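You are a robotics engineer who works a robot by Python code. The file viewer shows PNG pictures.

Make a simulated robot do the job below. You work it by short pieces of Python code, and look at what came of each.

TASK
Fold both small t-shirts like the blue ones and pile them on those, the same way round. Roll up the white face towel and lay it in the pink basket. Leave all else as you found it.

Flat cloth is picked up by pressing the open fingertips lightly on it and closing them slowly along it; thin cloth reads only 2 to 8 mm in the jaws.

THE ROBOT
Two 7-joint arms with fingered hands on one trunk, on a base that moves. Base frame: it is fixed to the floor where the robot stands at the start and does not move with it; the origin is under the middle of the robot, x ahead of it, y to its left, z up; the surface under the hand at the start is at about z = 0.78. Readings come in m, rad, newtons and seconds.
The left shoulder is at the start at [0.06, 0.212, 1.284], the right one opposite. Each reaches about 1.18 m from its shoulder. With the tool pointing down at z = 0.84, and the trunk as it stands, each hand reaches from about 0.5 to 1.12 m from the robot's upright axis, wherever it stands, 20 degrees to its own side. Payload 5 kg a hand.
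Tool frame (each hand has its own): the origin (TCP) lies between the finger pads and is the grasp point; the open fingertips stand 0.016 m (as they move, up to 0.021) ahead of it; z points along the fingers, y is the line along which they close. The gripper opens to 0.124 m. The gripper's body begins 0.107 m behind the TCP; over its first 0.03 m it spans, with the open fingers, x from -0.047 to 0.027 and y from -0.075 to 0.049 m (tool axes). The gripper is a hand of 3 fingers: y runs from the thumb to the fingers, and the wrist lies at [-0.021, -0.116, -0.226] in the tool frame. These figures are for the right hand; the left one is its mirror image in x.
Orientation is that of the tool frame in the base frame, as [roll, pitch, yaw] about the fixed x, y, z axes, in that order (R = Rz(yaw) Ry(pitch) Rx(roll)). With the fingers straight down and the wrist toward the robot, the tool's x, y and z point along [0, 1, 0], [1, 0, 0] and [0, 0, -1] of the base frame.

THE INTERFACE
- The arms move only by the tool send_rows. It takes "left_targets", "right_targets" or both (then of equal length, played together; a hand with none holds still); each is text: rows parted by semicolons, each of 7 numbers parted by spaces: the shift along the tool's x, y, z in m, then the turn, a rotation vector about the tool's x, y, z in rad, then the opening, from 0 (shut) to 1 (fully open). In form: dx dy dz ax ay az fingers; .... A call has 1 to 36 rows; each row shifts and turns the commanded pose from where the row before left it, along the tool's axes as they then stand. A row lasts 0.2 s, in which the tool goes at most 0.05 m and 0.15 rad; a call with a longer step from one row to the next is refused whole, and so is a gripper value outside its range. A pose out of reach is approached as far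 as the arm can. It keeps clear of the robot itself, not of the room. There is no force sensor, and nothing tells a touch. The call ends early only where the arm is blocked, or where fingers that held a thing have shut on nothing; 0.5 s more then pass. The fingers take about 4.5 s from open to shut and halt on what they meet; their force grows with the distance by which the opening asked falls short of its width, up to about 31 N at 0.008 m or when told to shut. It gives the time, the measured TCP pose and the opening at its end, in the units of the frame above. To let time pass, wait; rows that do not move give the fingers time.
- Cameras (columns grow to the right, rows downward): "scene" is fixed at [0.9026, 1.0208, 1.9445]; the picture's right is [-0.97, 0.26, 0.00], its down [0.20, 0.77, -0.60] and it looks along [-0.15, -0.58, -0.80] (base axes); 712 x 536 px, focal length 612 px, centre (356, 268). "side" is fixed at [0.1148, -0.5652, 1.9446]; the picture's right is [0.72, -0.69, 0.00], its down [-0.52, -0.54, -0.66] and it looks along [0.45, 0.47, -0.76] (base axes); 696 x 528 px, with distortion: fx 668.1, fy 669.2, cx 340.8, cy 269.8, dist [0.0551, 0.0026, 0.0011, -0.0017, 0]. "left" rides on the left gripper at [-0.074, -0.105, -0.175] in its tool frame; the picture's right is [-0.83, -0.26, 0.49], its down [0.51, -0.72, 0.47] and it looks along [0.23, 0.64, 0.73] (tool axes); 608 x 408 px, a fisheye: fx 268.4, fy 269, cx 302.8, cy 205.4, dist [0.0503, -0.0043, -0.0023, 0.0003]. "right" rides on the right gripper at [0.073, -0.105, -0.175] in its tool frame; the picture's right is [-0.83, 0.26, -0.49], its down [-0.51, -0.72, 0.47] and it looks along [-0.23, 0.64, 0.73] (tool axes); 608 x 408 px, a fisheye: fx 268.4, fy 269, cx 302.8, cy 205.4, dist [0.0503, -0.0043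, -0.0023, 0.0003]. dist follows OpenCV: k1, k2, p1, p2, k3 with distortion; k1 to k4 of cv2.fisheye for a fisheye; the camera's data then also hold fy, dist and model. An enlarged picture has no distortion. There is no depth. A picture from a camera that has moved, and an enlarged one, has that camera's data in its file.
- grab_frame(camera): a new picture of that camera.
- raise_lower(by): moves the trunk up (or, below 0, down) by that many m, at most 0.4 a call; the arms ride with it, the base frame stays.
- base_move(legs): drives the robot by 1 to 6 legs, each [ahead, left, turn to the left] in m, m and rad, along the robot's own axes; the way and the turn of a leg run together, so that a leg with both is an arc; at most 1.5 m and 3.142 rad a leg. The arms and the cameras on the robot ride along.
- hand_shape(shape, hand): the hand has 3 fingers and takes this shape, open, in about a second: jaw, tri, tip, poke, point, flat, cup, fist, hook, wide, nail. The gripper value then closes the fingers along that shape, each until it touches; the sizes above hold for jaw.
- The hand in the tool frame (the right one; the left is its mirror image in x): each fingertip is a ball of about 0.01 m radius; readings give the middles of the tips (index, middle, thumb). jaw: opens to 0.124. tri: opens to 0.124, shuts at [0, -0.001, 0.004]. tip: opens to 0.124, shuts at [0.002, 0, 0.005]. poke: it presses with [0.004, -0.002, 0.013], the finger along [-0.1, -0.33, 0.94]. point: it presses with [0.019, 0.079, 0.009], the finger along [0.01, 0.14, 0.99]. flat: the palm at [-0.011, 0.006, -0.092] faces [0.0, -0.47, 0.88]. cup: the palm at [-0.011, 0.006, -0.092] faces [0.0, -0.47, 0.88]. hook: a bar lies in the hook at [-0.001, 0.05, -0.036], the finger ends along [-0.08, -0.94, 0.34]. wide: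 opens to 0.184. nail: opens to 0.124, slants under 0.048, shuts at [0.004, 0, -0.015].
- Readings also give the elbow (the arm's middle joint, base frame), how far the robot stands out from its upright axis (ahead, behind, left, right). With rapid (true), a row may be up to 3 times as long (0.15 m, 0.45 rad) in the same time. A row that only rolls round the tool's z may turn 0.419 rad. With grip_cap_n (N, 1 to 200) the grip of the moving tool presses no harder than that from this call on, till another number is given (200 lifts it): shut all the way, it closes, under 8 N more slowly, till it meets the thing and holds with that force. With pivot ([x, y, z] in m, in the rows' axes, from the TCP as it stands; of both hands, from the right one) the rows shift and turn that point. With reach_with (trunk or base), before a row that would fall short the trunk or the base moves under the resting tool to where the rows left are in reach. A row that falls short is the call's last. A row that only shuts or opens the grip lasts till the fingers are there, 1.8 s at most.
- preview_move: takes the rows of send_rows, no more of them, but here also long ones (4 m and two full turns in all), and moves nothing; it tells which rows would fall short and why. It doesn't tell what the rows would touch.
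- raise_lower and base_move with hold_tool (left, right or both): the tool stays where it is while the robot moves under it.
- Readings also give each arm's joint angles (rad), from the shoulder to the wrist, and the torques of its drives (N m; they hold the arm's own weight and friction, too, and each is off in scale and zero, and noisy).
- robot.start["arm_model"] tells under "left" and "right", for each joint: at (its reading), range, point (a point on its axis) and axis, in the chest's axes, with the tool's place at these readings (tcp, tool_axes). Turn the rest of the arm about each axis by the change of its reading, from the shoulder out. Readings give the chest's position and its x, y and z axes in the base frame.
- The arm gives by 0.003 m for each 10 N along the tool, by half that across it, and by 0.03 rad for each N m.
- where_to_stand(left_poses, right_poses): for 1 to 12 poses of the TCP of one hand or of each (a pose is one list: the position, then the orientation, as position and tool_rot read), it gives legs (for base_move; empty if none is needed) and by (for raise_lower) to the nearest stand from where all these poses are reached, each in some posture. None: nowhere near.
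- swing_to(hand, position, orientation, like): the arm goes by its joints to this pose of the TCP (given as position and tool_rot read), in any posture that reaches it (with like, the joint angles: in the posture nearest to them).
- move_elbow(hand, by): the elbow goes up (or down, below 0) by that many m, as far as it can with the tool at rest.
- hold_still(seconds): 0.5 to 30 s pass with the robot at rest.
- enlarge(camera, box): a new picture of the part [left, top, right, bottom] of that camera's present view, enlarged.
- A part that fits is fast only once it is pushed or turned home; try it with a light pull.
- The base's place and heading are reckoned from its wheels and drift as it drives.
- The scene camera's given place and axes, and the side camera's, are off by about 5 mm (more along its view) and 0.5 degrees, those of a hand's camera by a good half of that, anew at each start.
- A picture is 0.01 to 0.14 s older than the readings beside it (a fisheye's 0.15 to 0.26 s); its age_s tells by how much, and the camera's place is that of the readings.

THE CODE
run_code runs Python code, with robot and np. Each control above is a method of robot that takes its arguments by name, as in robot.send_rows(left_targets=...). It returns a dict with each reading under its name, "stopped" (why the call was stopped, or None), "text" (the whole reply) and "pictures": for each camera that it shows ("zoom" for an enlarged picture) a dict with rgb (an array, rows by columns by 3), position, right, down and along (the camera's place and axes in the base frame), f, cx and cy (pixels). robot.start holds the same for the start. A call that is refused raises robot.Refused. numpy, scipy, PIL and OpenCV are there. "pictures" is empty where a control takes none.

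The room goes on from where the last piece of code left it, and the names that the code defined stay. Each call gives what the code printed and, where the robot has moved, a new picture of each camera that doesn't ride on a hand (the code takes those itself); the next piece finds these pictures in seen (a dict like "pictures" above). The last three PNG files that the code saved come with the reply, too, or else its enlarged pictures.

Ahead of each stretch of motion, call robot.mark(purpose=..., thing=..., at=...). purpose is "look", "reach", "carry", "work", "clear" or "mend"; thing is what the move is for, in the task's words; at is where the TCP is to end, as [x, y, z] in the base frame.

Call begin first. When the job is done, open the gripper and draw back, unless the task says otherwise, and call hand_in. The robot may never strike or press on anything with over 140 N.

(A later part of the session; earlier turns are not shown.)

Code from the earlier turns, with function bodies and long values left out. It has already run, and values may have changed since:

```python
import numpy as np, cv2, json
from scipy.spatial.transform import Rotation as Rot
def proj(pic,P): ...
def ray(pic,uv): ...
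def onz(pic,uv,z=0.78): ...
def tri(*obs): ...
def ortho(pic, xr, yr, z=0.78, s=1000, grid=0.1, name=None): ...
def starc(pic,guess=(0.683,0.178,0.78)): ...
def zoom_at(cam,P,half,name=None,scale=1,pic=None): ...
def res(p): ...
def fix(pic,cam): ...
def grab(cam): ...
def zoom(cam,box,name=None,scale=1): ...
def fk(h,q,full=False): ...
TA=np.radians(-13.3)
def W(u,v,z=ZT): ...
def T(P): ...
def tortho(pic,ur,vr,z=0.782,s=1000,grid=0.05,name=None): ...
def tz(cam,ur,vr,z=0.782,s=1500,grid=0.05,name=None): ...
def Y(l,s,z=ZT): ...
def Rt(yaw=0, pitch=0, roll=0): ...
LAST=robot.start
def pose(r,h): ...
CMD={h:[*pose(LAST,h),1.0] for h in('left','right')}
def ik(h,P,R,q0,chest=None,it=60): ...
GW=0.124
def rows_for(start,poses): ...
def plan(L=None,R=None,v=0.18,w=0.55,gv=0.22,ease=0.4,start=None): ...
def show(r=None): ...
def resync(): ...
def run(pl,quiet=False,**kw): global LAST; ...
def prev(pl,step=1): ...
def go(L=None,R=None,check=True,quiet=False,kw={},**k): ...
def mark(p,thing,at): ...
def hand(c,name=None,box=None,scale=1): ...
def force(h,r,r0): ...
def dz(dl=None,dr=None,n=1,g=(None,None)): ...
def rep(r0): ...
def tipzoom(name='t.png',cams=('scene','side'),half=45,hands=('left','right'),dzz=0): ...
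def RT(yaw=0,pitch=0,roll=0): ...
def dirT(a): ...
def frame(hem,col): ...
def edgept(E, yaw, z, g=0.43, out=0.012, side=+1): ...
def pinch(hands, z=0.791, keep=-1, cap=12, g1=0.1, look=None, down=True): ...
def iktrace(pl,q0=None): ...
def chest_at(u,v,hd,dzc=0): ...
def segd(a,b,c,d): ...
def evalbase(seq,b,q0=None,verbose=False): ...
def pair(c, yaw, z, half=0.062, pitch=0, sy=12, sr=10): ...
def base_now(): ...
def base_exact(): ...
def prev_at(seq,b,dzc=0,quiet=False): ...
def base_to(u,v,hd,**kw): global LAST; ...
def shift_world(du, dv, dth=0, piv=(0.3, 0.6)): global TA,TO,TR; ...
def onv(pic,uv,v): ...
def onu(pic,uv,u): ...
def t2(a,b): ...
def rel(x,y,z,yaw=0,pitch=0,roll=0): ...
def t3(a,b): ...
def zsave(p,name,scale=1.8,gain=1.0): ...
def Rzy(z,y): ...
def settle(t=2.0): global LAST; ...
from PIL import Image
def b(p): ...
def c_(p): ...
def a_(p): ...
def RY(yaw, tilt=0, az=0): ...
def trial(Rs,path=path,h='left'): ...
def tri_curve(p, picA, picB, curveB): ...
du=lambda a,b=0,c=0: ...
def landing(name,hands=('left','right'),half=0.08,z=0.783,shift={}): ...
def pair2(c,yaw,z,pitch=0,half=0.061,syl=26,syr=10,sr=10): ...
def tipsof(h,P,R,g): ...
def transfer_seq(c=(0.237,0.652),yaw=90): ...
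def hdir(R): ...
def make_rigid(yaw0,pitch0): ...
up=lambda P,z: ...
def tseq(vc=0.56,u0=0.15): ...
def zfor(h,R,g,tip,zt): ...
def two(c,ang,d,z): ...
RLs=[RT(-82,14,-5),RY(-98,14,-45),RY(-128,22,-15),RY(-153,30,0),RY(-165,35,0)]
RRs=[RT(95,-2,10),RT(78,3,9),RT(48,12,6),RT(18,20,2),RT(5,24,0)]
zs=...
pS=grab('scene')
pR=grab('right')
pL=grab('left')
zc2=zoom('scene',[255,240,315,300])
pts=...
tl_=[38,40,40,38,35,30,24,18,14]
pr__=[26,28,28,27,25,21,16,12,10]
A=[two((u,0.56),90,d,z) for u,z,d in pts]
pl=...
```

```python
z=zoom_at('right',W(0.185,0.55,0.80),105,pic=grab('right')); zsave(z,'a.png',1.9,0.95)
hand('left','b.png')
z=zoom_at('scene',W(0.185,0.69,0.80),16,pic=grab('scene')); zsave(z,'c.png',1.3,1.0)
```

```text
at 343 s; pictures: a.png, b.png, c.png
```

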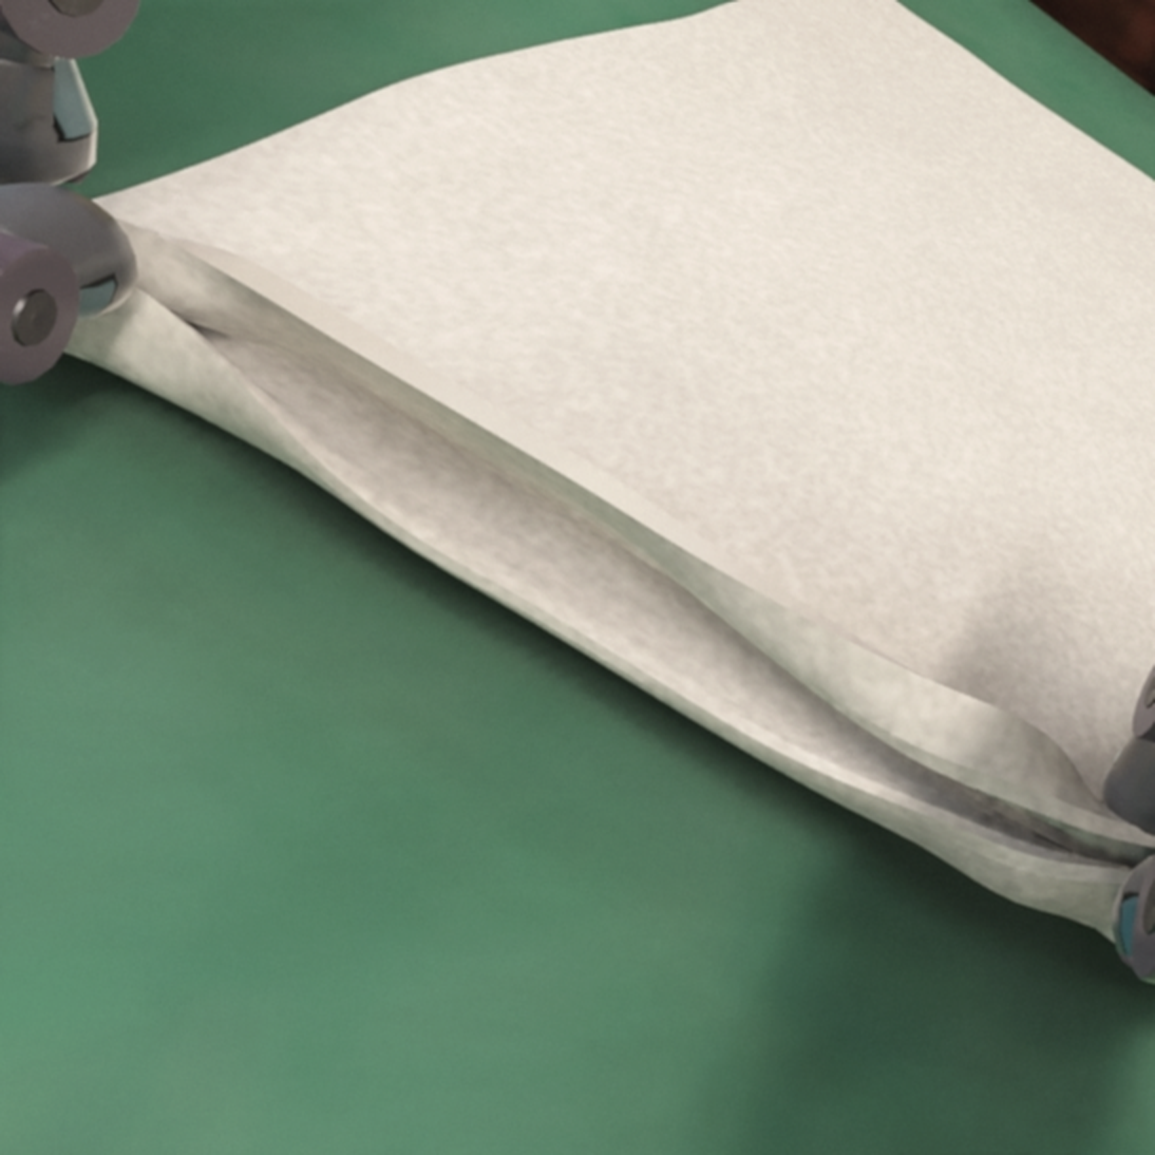

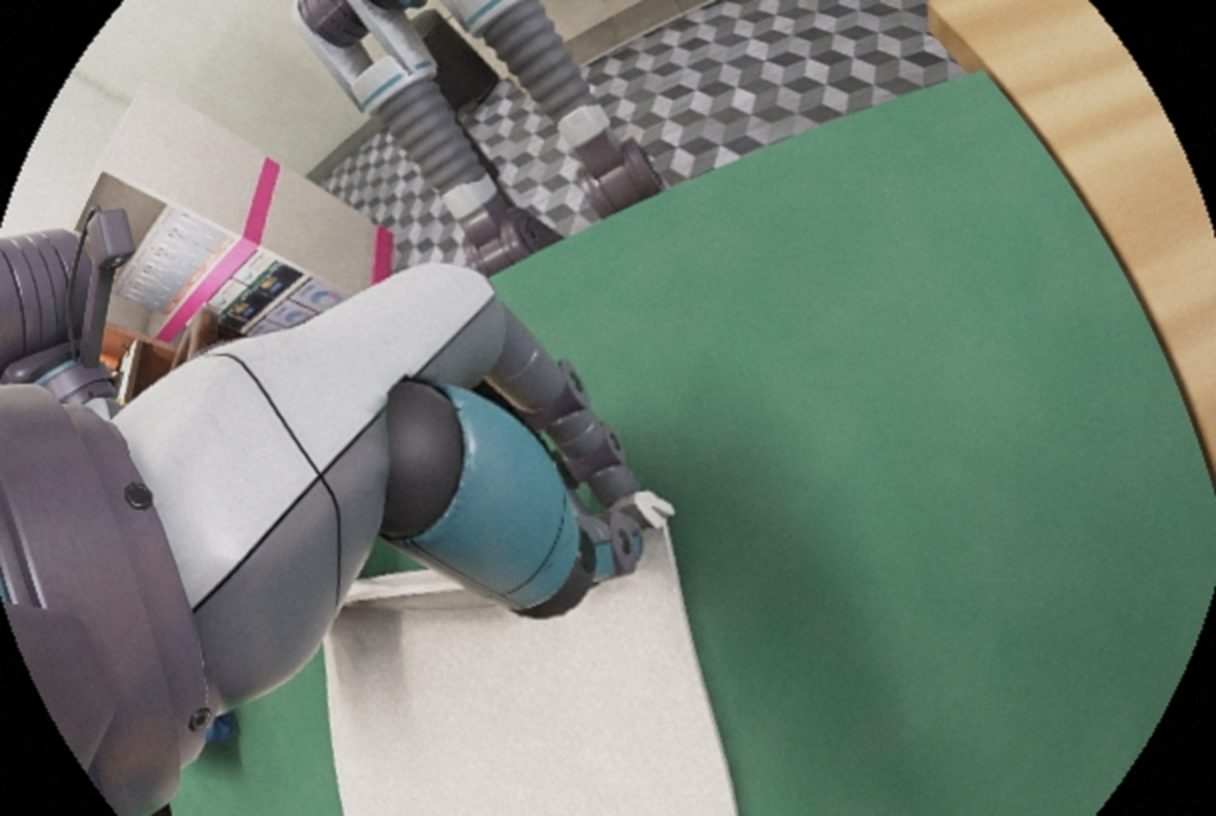

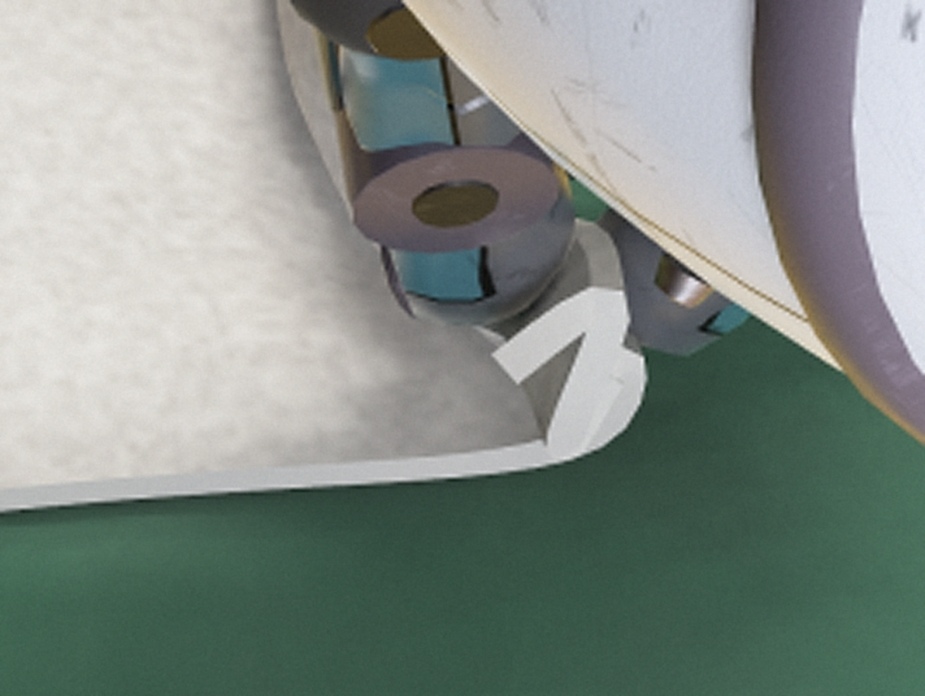

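```python
mark('work','white face towel',W(0.21,0.448,0.805))
Lw=[(W(0.192,0.672,0.808),RY(-168,6,0))];Rw=[(W(0.192,0.448,0.806),RT(4,0))]
go(Lw,Rw,v=0.04,w=0.3,ease=0.2,check=True,quiet=True)
go([(W(0.192+0.020,0.674,0.808),RY(-168,2,0),0.32)],[(W(0.192+0.020,0.448,0.806),RT(4,-3),0.32)],gv=0.2,ease=0.01,check=False)
z=zoom_at('right',W(0.2,0.55,0.80),120,pic=grab('right')); zsave(z,'a.png',1.7,0.95)
z=zoom_at('scene',W(0.21,0.68,0.80),30,pic=grab('scene')); zsave(z,'c.png',1.3,1.0)
z=zoom_at('side',W(0.21,0.55,0.80),75,pic=grab('side')); zsave(z,'b.png',1.5,0.95)
```

```text
4 rows; every row is in reach
left T [0.2126 0.6739 0.8075] err [ 0.6 -0.3 -0.5] rot 0.006 w 0.0416 tipz [0.801  0.8021 0.8041] q [1.7, 0.61, -1.7, 1.52, 1.9, -1.57, -2.11]
right T [0.2127 0.447  0.8063] err [ 0.5 -1.1  0.3] rot 0.004 w 0.0383 tipz [0.7994 0.7995 0.8054] q [1.64, 0.78, -1.78, 2.1, 0.52, -1.26, 1.56]
t 346.8 stopped None
at 347 s; pictures: scene, side, a.png, c.png, b.png
```

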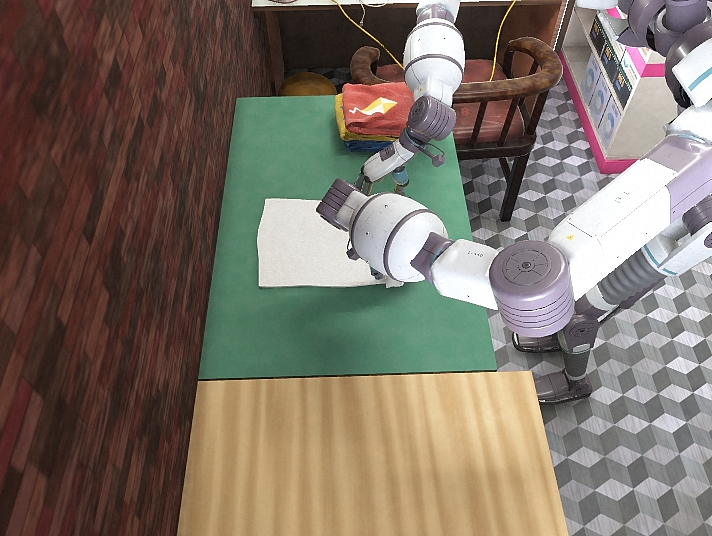

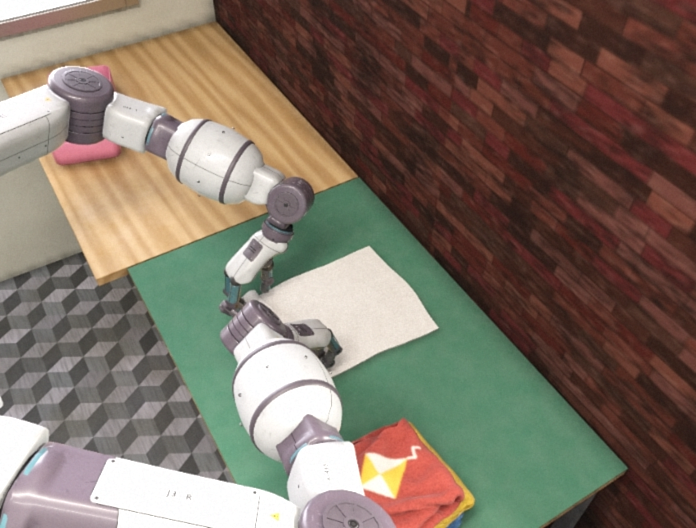

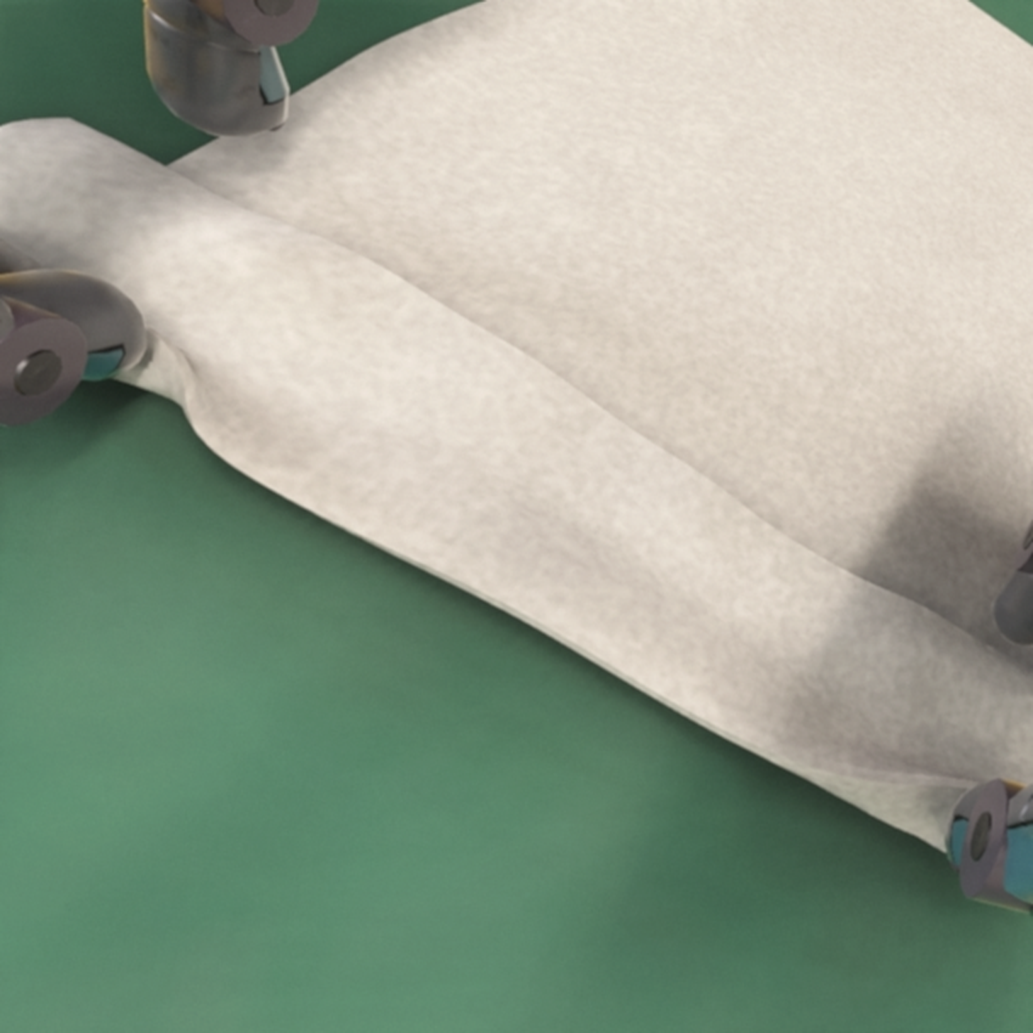

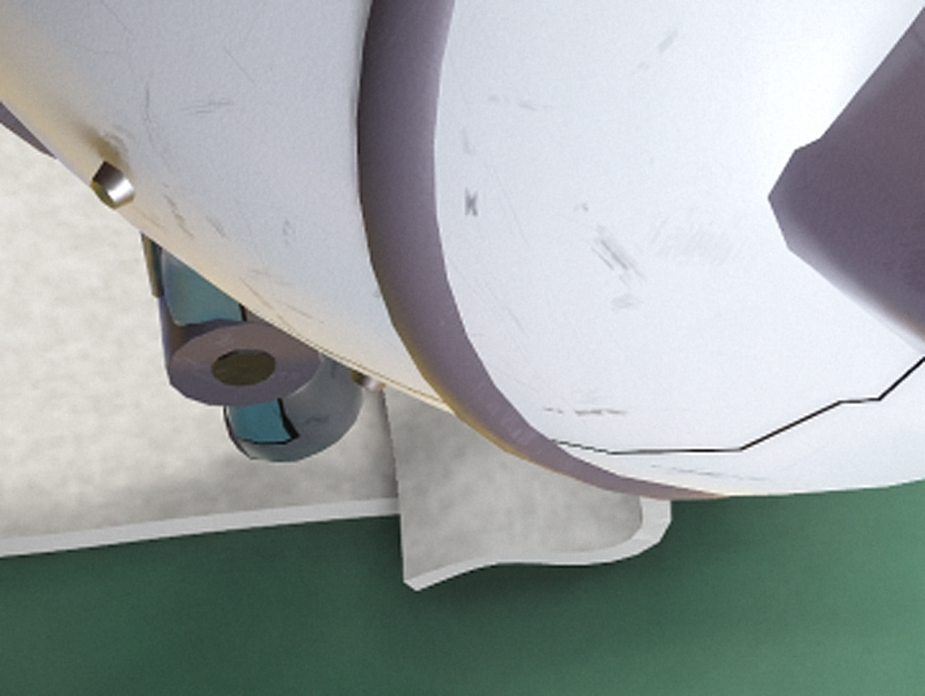

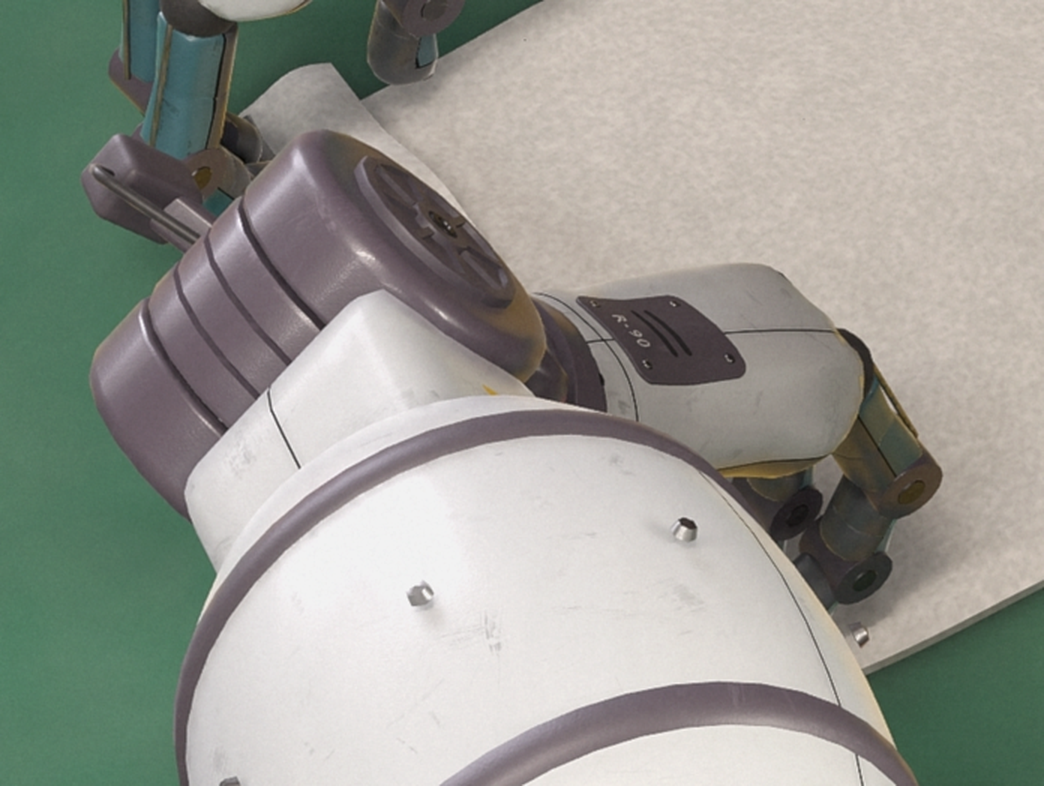

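```python
PL=CMD['left'][0]
mark('reach','white face towel first turn',W(0.195,0.635,0.83))
pl=plan(L=[(PL+du(0.004,0,0.025),RY(-165,5,0),0.36),(W(0.205,0.675,0.87),RY(-120,5,0),0.42),(W(0.197,0.66,0.865),RT(-55,3,4),0.46),(W(0.197,0.635,0.835),RT(-6,0,4),0.47)],v=0.08,w=0.75)
iktrace(pl)
if prev(pl):
    run(pl)
    pa=tz('scene',(0.10,0.36),(0.36,0.78),0.787,2800,0.02,name='a.png')
    z=zoom_at('scene',W(0.20,0.69,0.79),24,pic=grab('scene')); zsave(z,'c.png',1.3,1.0)
    hand('left','b.png')
```

```text
left [ 1.47  0.91 -1.55  2.17  0.49 -1.16  1.34] maxerr 0.0002 elbow [0.42 0.69 1.13] wrist [0.49 0.26 1.06]
23 rows; every row is in reach
left T [0.1976 0.6344 0.8346] err [ 0.5 -0.7 -0.4] rot 0.003 w 0.0559 tipz [0.83   0.8284 0.8305] q [1.44, 0.9, -1.52, 2.17, 0.49, -1.17, 1.32]
right T [0.2126 0.4472 0.8065] err [ 0.4 -0.9  0.5] rot 0.004 w 0.0389 tipz [0.7996 0.7998 0.8055] q [1.64, 0.78, -1.78, 2.1, 0.52, -1.25, 1.56]
t 352.1 stopped None
at 352 s; pictures: scene, side, a.png, c.png, b.png
```

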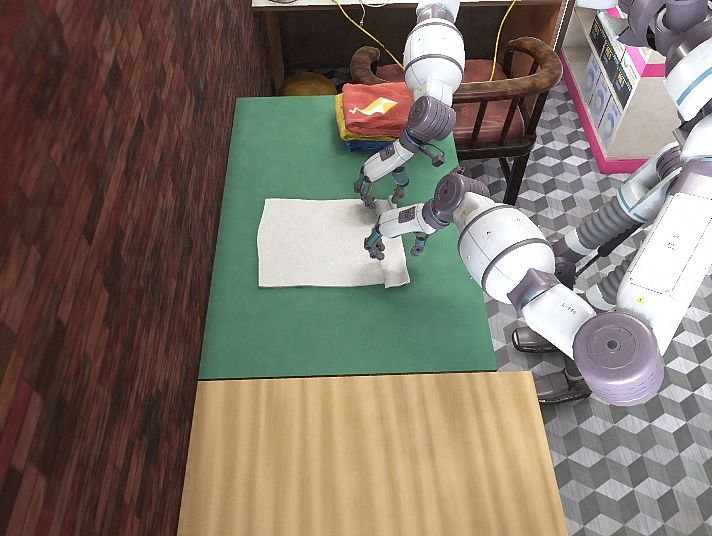

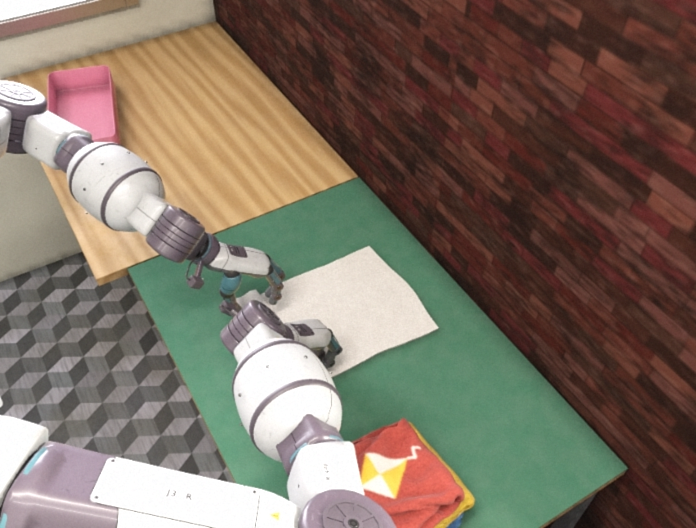

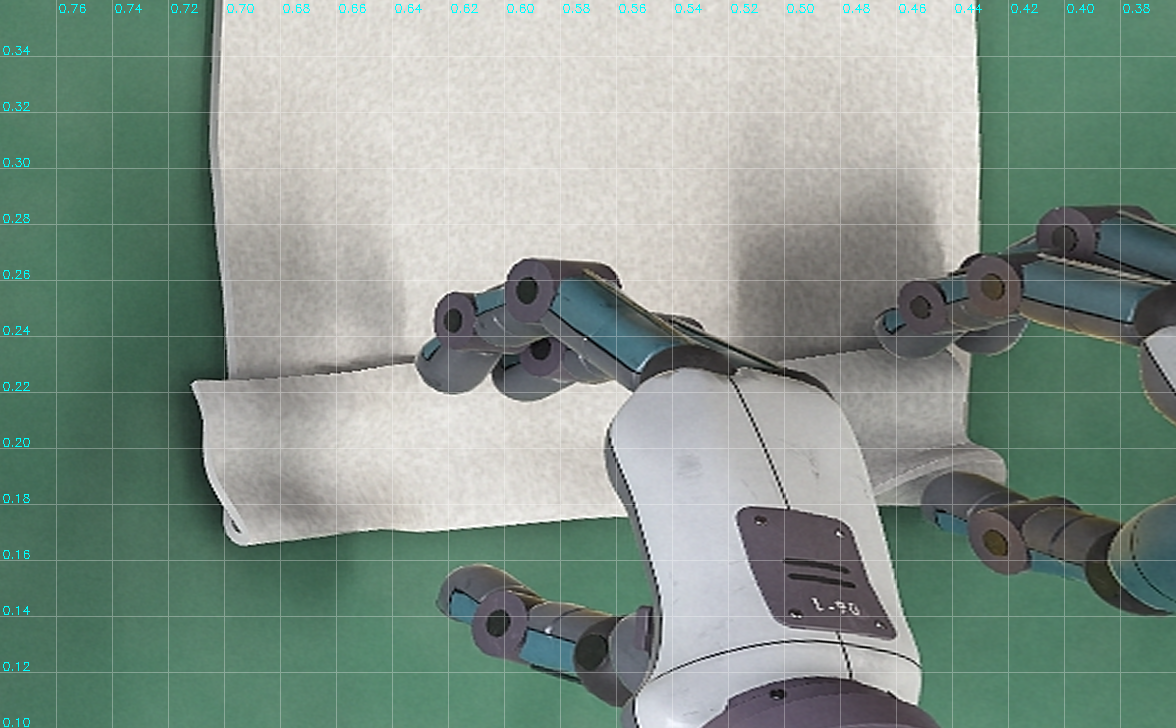

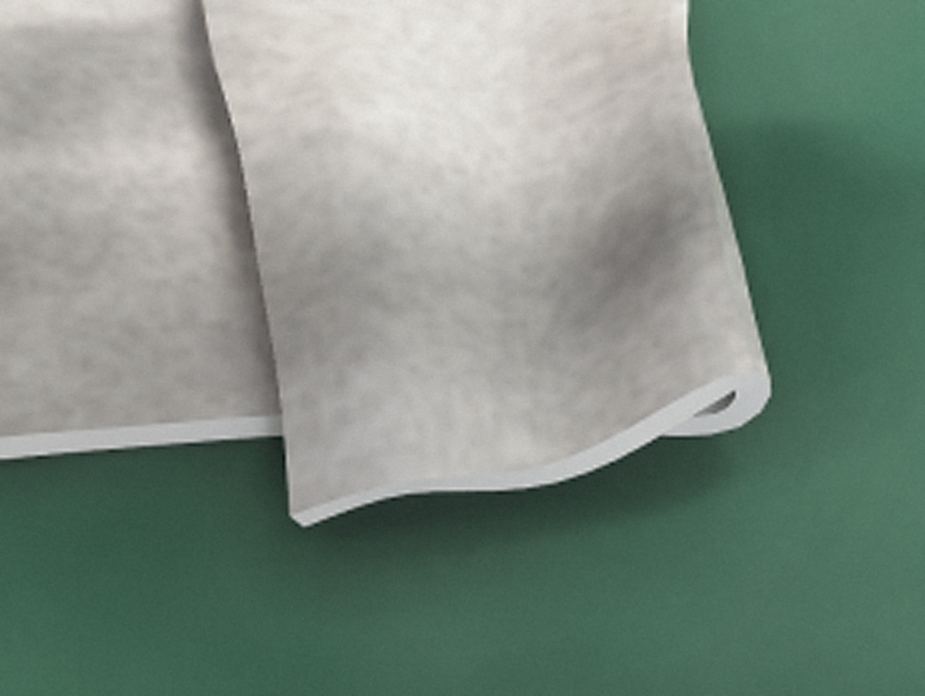

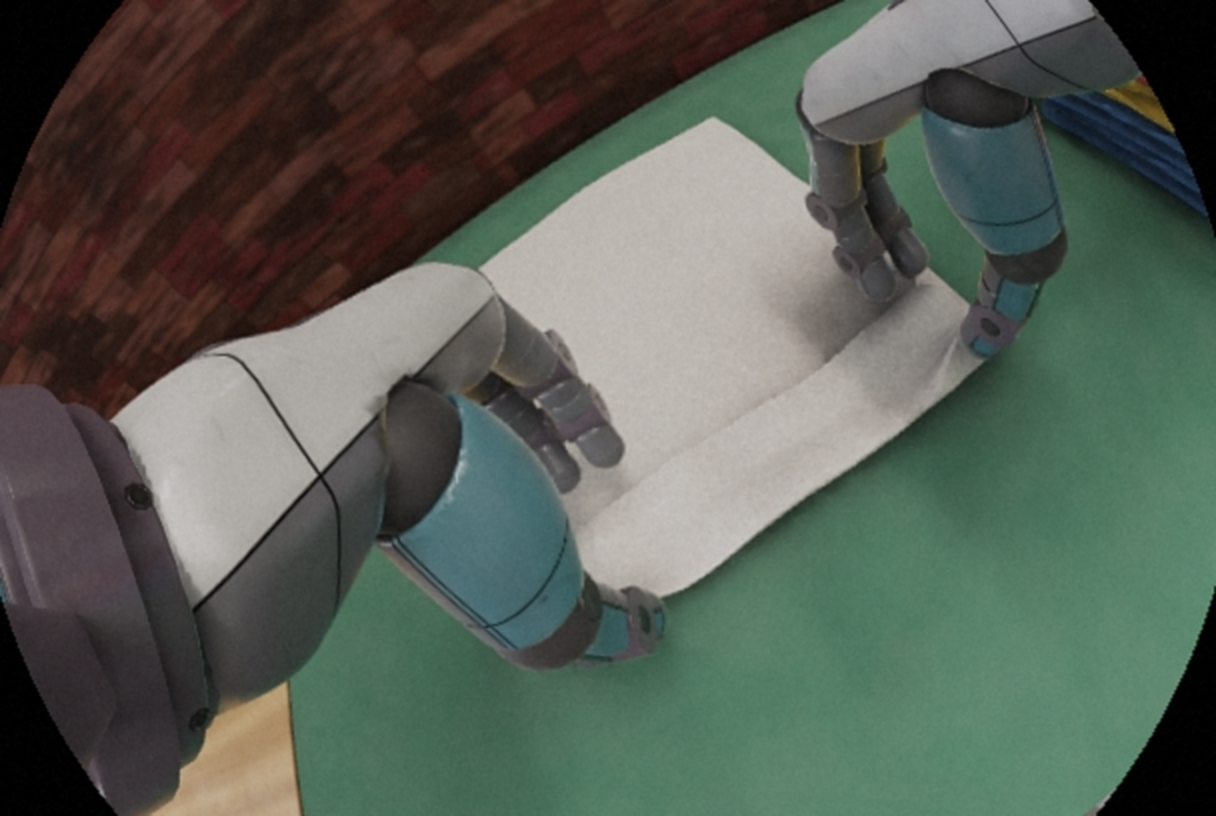

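```python
SY,SRL=8,5
def tp(h,ut,zt,uf,zf,v):
    # pose from thumb centre (ut,zt) and finger centres (uf,zf), table frame
    d=np.hypot(uf-ut,zf-zt);sg=1 if h=='left' else -1
    g=max(0,(d/np.cos(np.radians(SY))-0.021)/GW);p=np.degrees(np.arctan2(zf-zt,uf-ut))
    for _ in range(4):
        R=Rot.from_euler('z',TA).as_matrix()@Rot.from_euler('y',-p,degrees=True).as_matrix()@Rt(-sg*SY,0,sg*SRL)
        t=tipsof(h,W(0,0,0),R,g);f=t[:2].mean(0);f[2]=0.5*(f[2]+t[:2,2].min());e=f-t[2]
        p+=np.degrees(np.arctan2(zf-zt,uf-ut)-np.arctan2(e[2],e[0]));g=max(0,g+(d-np.hypot(e[0],e[2]))/GW)
    return (W(ut-t[2,0],v,zt-t[2,2]),R,float(min(1,g)))
VL,VR=0.630,0.486
OFF={'left':np.array([0.0,0.001]),'right':np.array([0.001,0.0])}   # u and z offsets of each hand
def both(ut,zt,uf,zf):
    return tuple(tp(h,ut+OFF[h][0],zt+OFF[h][1],uf+OFF[h][0],zf+OFF[h][1],v) for h,v in(('left',VL),('right',VR)))
b1=both(0.161,0.812,0.215,0.818)
print([ (T(x[0]).round(4),round(x[2],3),tipsof(h,*x).round(4)) for h,x in zip(('left','right'),b1)])
PR=CMD['right'][0]
Lw=[(CMD['left'][0]+du(-0.003,-0.001,0),None,0.40),(CMD['left'][0]+du(-0.007,-0.003,-0.005),b1[0][1],0.32),b1[0]]
Rw=[(PR+du(0,0,0.022),),(W(0.198,0.47,0.833),b1[1][1],0.29),b1[1]]
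mark('reach','white face towel first turn',b1[1][0])
if go(Lw,Rw,v=0.07,w=0.4):
    pa=tz('scene',(0.10,0.30),(0.38,0.76),0.787,3000,0.02,name='a.png')
    landing('c.png',half=0.06,z=0.785)
```

```text
[(array([0.1872, 0.63  , 0.8205]), 0.269, array([[0.2132, 0.6174, 0.8202],
       [0.2168, 0.6411, 0.8186],
       [0.161 , 0.6335, 0.813 ]])), (array([0.1882, 0.486 , 0.8195]), 0.269, array([[0.2142, 0.4986, 0.8192],
       [0.2178, 0.4749, 0.8176],
       [0.162 , 0.4825, 0.812 ]]))]
9 rows; every row is in reach
left T [0.1875 0.6292 0.82  ] err [ 0.2 -0.9 -0.5] rot 0.005 w 0.034 tipz [0.8191 0.8192 0.8134] q [1.35, 0.92, -1.54, 2.21, 0.23, -1.11, 1.39]
right T [0.1891 0.4851 0.8203] err [ 0.7 -1.1  0.8] rot 0.002 w 0.0348 tipz [0.8195 0.8177 0.813 ] q [1.58, 0.78, -1.81, 2.21, 0.21, -1.27, 1.68]
t 354.4 stopped None
at 354 s; pictures: scene, side, a.png, tmp.png, c.png
```

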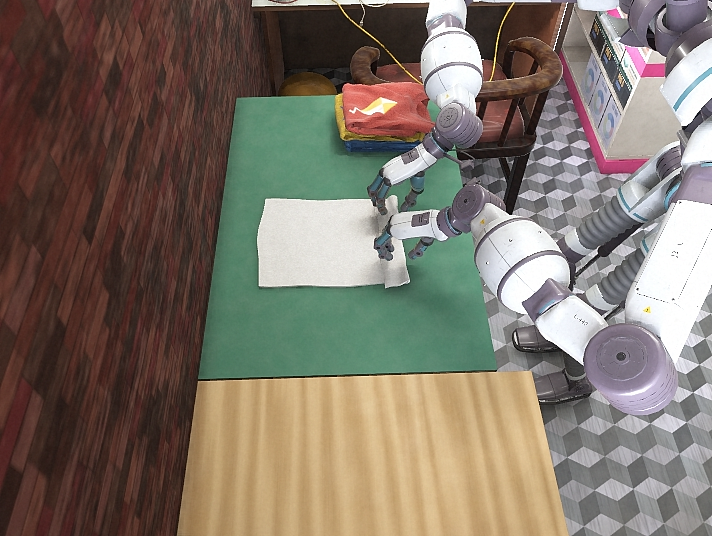

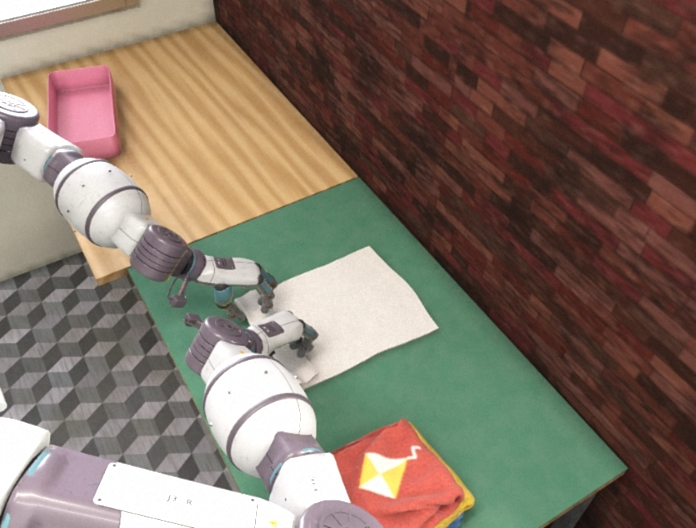

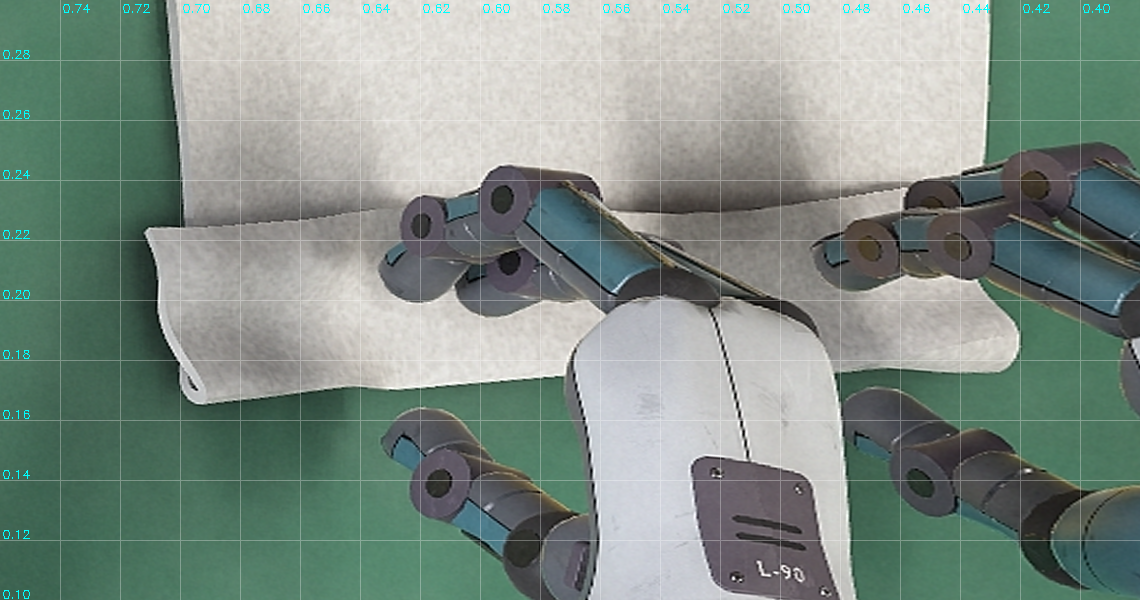

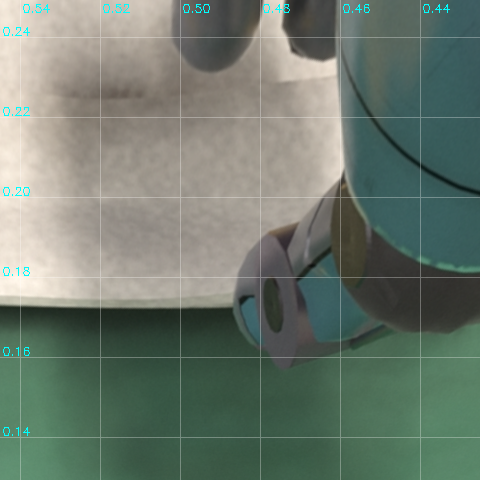

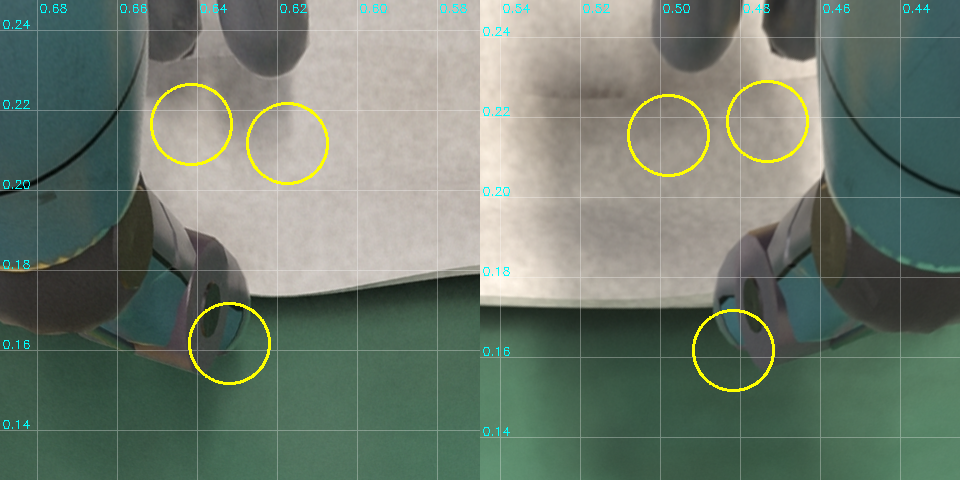

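```python
def look3(uc=0.2):
    z=zoom_at('scene',W(uc,0.66,0.80),42,pic=grab('scene')); zsave(z,'a.png',1.6,1.0)
    ims=[]
    for h in('left','right'):
        z=zoom_at(h,W(uc,0.558,0.80),130,pic=grab(h)); ims.append(np.clip(z['rgb']*(1.25 if h=='left' else 0.95),0,255).astype(np.uint8))
    Image.fromarray(np.hstack(ims)).resize((1700,850),Image.LANCZOS).save('b.png')
def stroke(pts,v=0.04,w=0.4,gv=0.15,ease=0.15,check=False):
    B=[both(*p) for p in pts]
    return go([x[0] for x in B],[x[1] for x in B],v=v,w=w,gv=gv,ease=ease,check=check,quiet=True)
r0=LAST
mark('work','white face towel',W(0.2,VR,0.80))
stroke([(0.160,0.7875,0.213,0.7925)],v=0.04,check=True);rep(r0)
stroke([(0.168,0.7885,0.213,0.7925),(0.174,0.793,0.213,0.7925),(0.179,0.798,0.213,0.7925),(0.182,0.801,0.213,0.7925)],gv=0.14,w=0.3,ease=0.01);rep(r0)
look3()
```

```text
4 rows; every row is in reach
left cmd 0.7955 z 0.7973 tips [0.7961 0.7948 0.7901] w 0.034 F [ 0.6 -1.5  1.8] [-0.78  1.02 -1.9  -0.75  0.68 -0.26 -0.03]
right cmd 0.7945 z 0.7949 tips [0.7938 0.792  0.7884] w 0.0335 F [-0.2 -0.6  1.1] [-0.12 -0.44 -0.81 -0.09  0.16  0.08  0.09]
left cmd 0.8024 z 0.8024 tips [0.798  0.794  0.8021] w 0.0124 F [-4.5  2.7  0.5] [ 3.92 -1.45  0.29 -2.04  0.78 -0.3  -0.02]
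right cmd 0.8014 z 0.8018 tips [0.7962 0.7943 0.8027] w 0.01 F [-4.6 -0.  -0.4] [ 3.37 -0.34  1.21 -2.19  0.41  0.16  0.01]
at 358 s; pictures: scene, side, a.png, b.png
```

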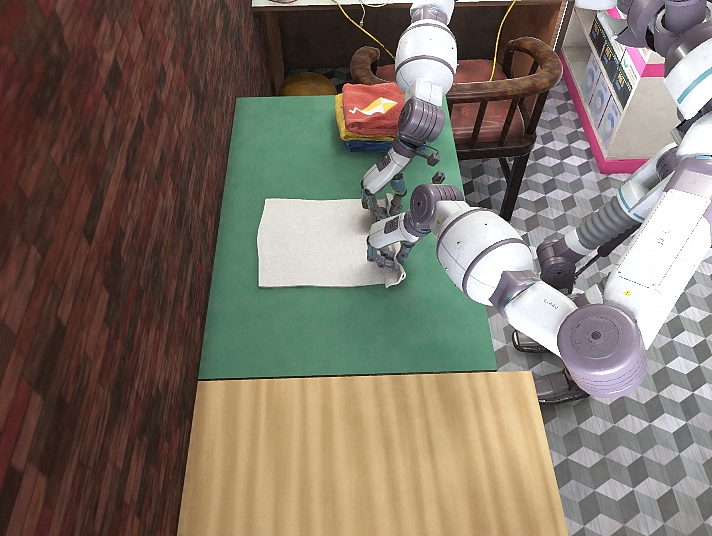

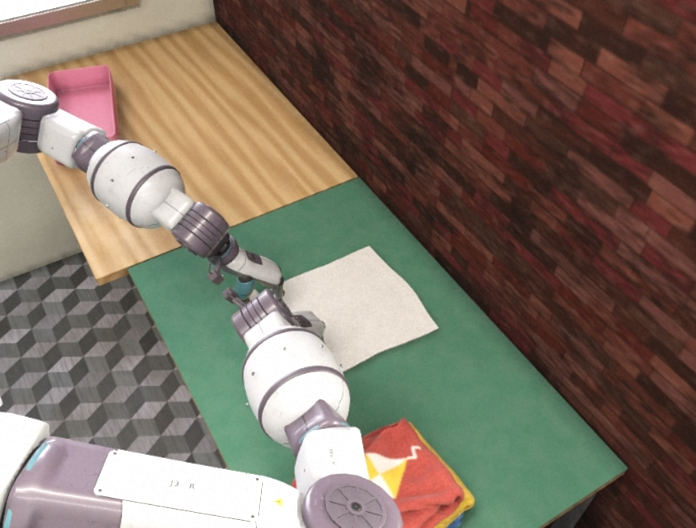

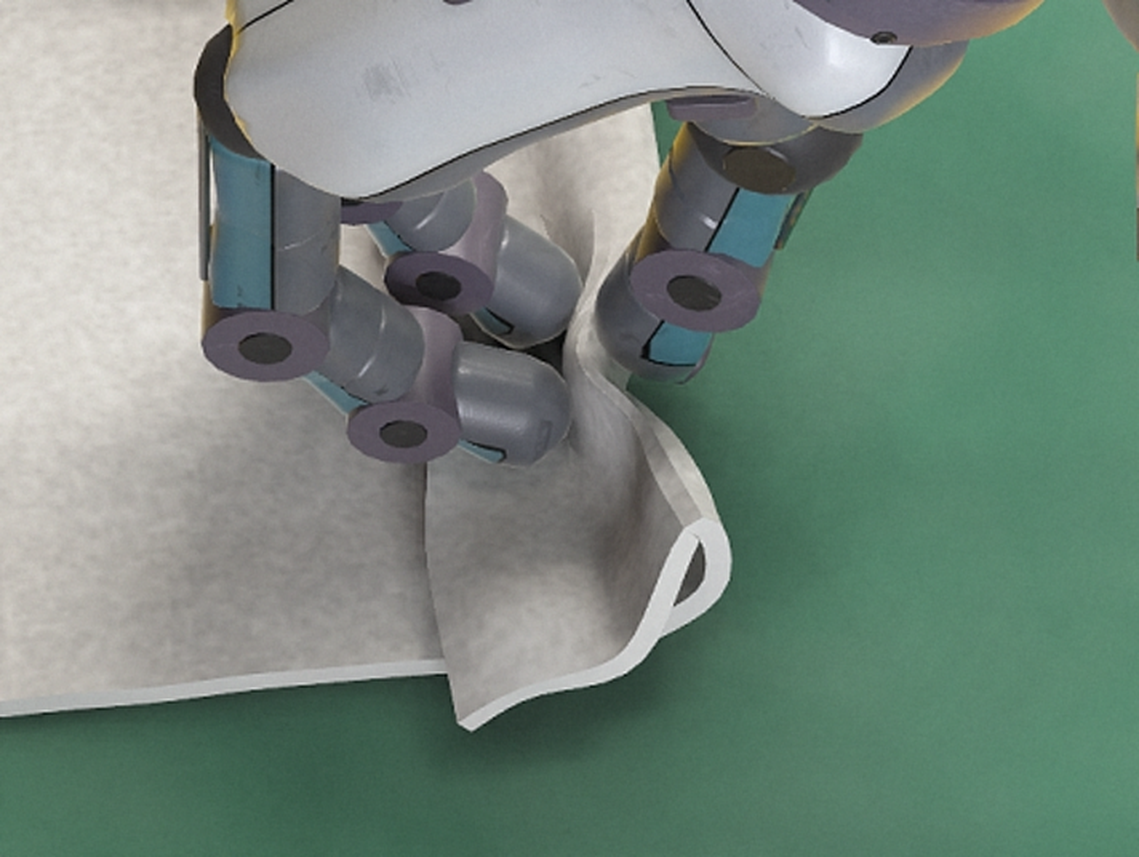

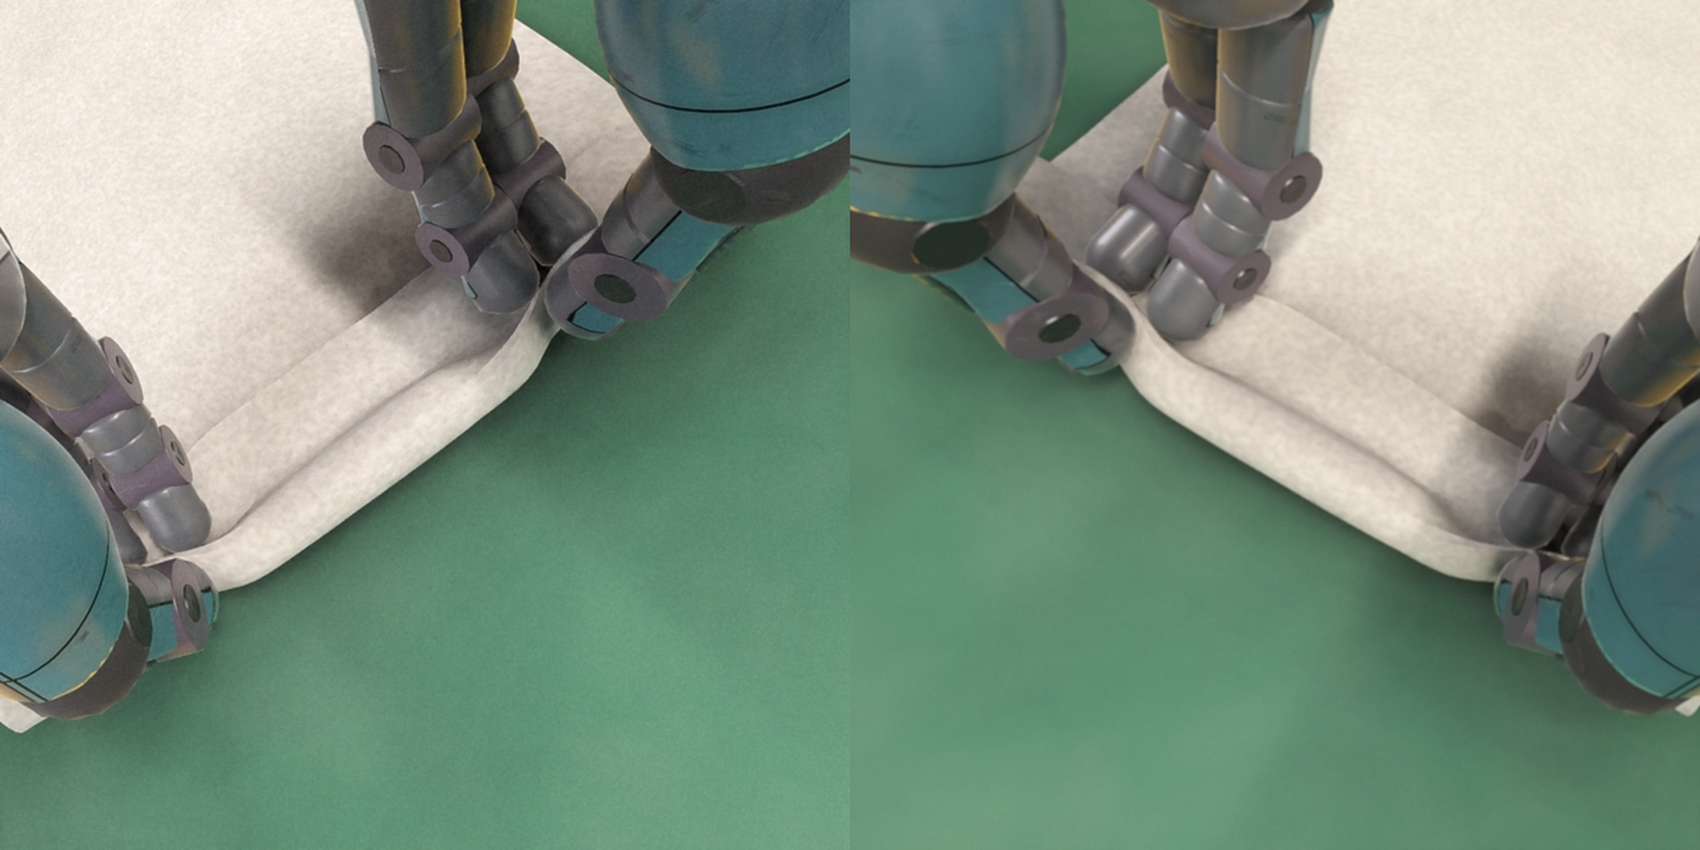

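```python
r0=LAST
stroke([(0.184,0.803,0.223,0.797),(0.191,0.811,0.238,0.803),(0.204,0.816,0.252,0.807),(0.218,0.812,0.266,0.807),(0.226,0.808,0.274,0.806)],v=0.04,gv=0.17,w=0.35,ease=0.1);rep(r0)
look3(0.22)
```

```text
left cmd 0.8126 z 0.8119 tips [0.8078 0.8058 0.8078] w 0.0259 F [-0.4  0.6 -4.1] [ 2.63 -0.51  2.42  0.92 -0.47  0.56  0.1 ]
right cmd 0.8116 z 0.8128 tips [0.808  0.8074 0.8094] w 0.027 F [ 0.3 -0.2 -1.2] [ 0.91 -0.32  0.14  0.41 -0.2   0.01  0.09]
at 360 s; pictures: scene, side, a.png, b.png
```

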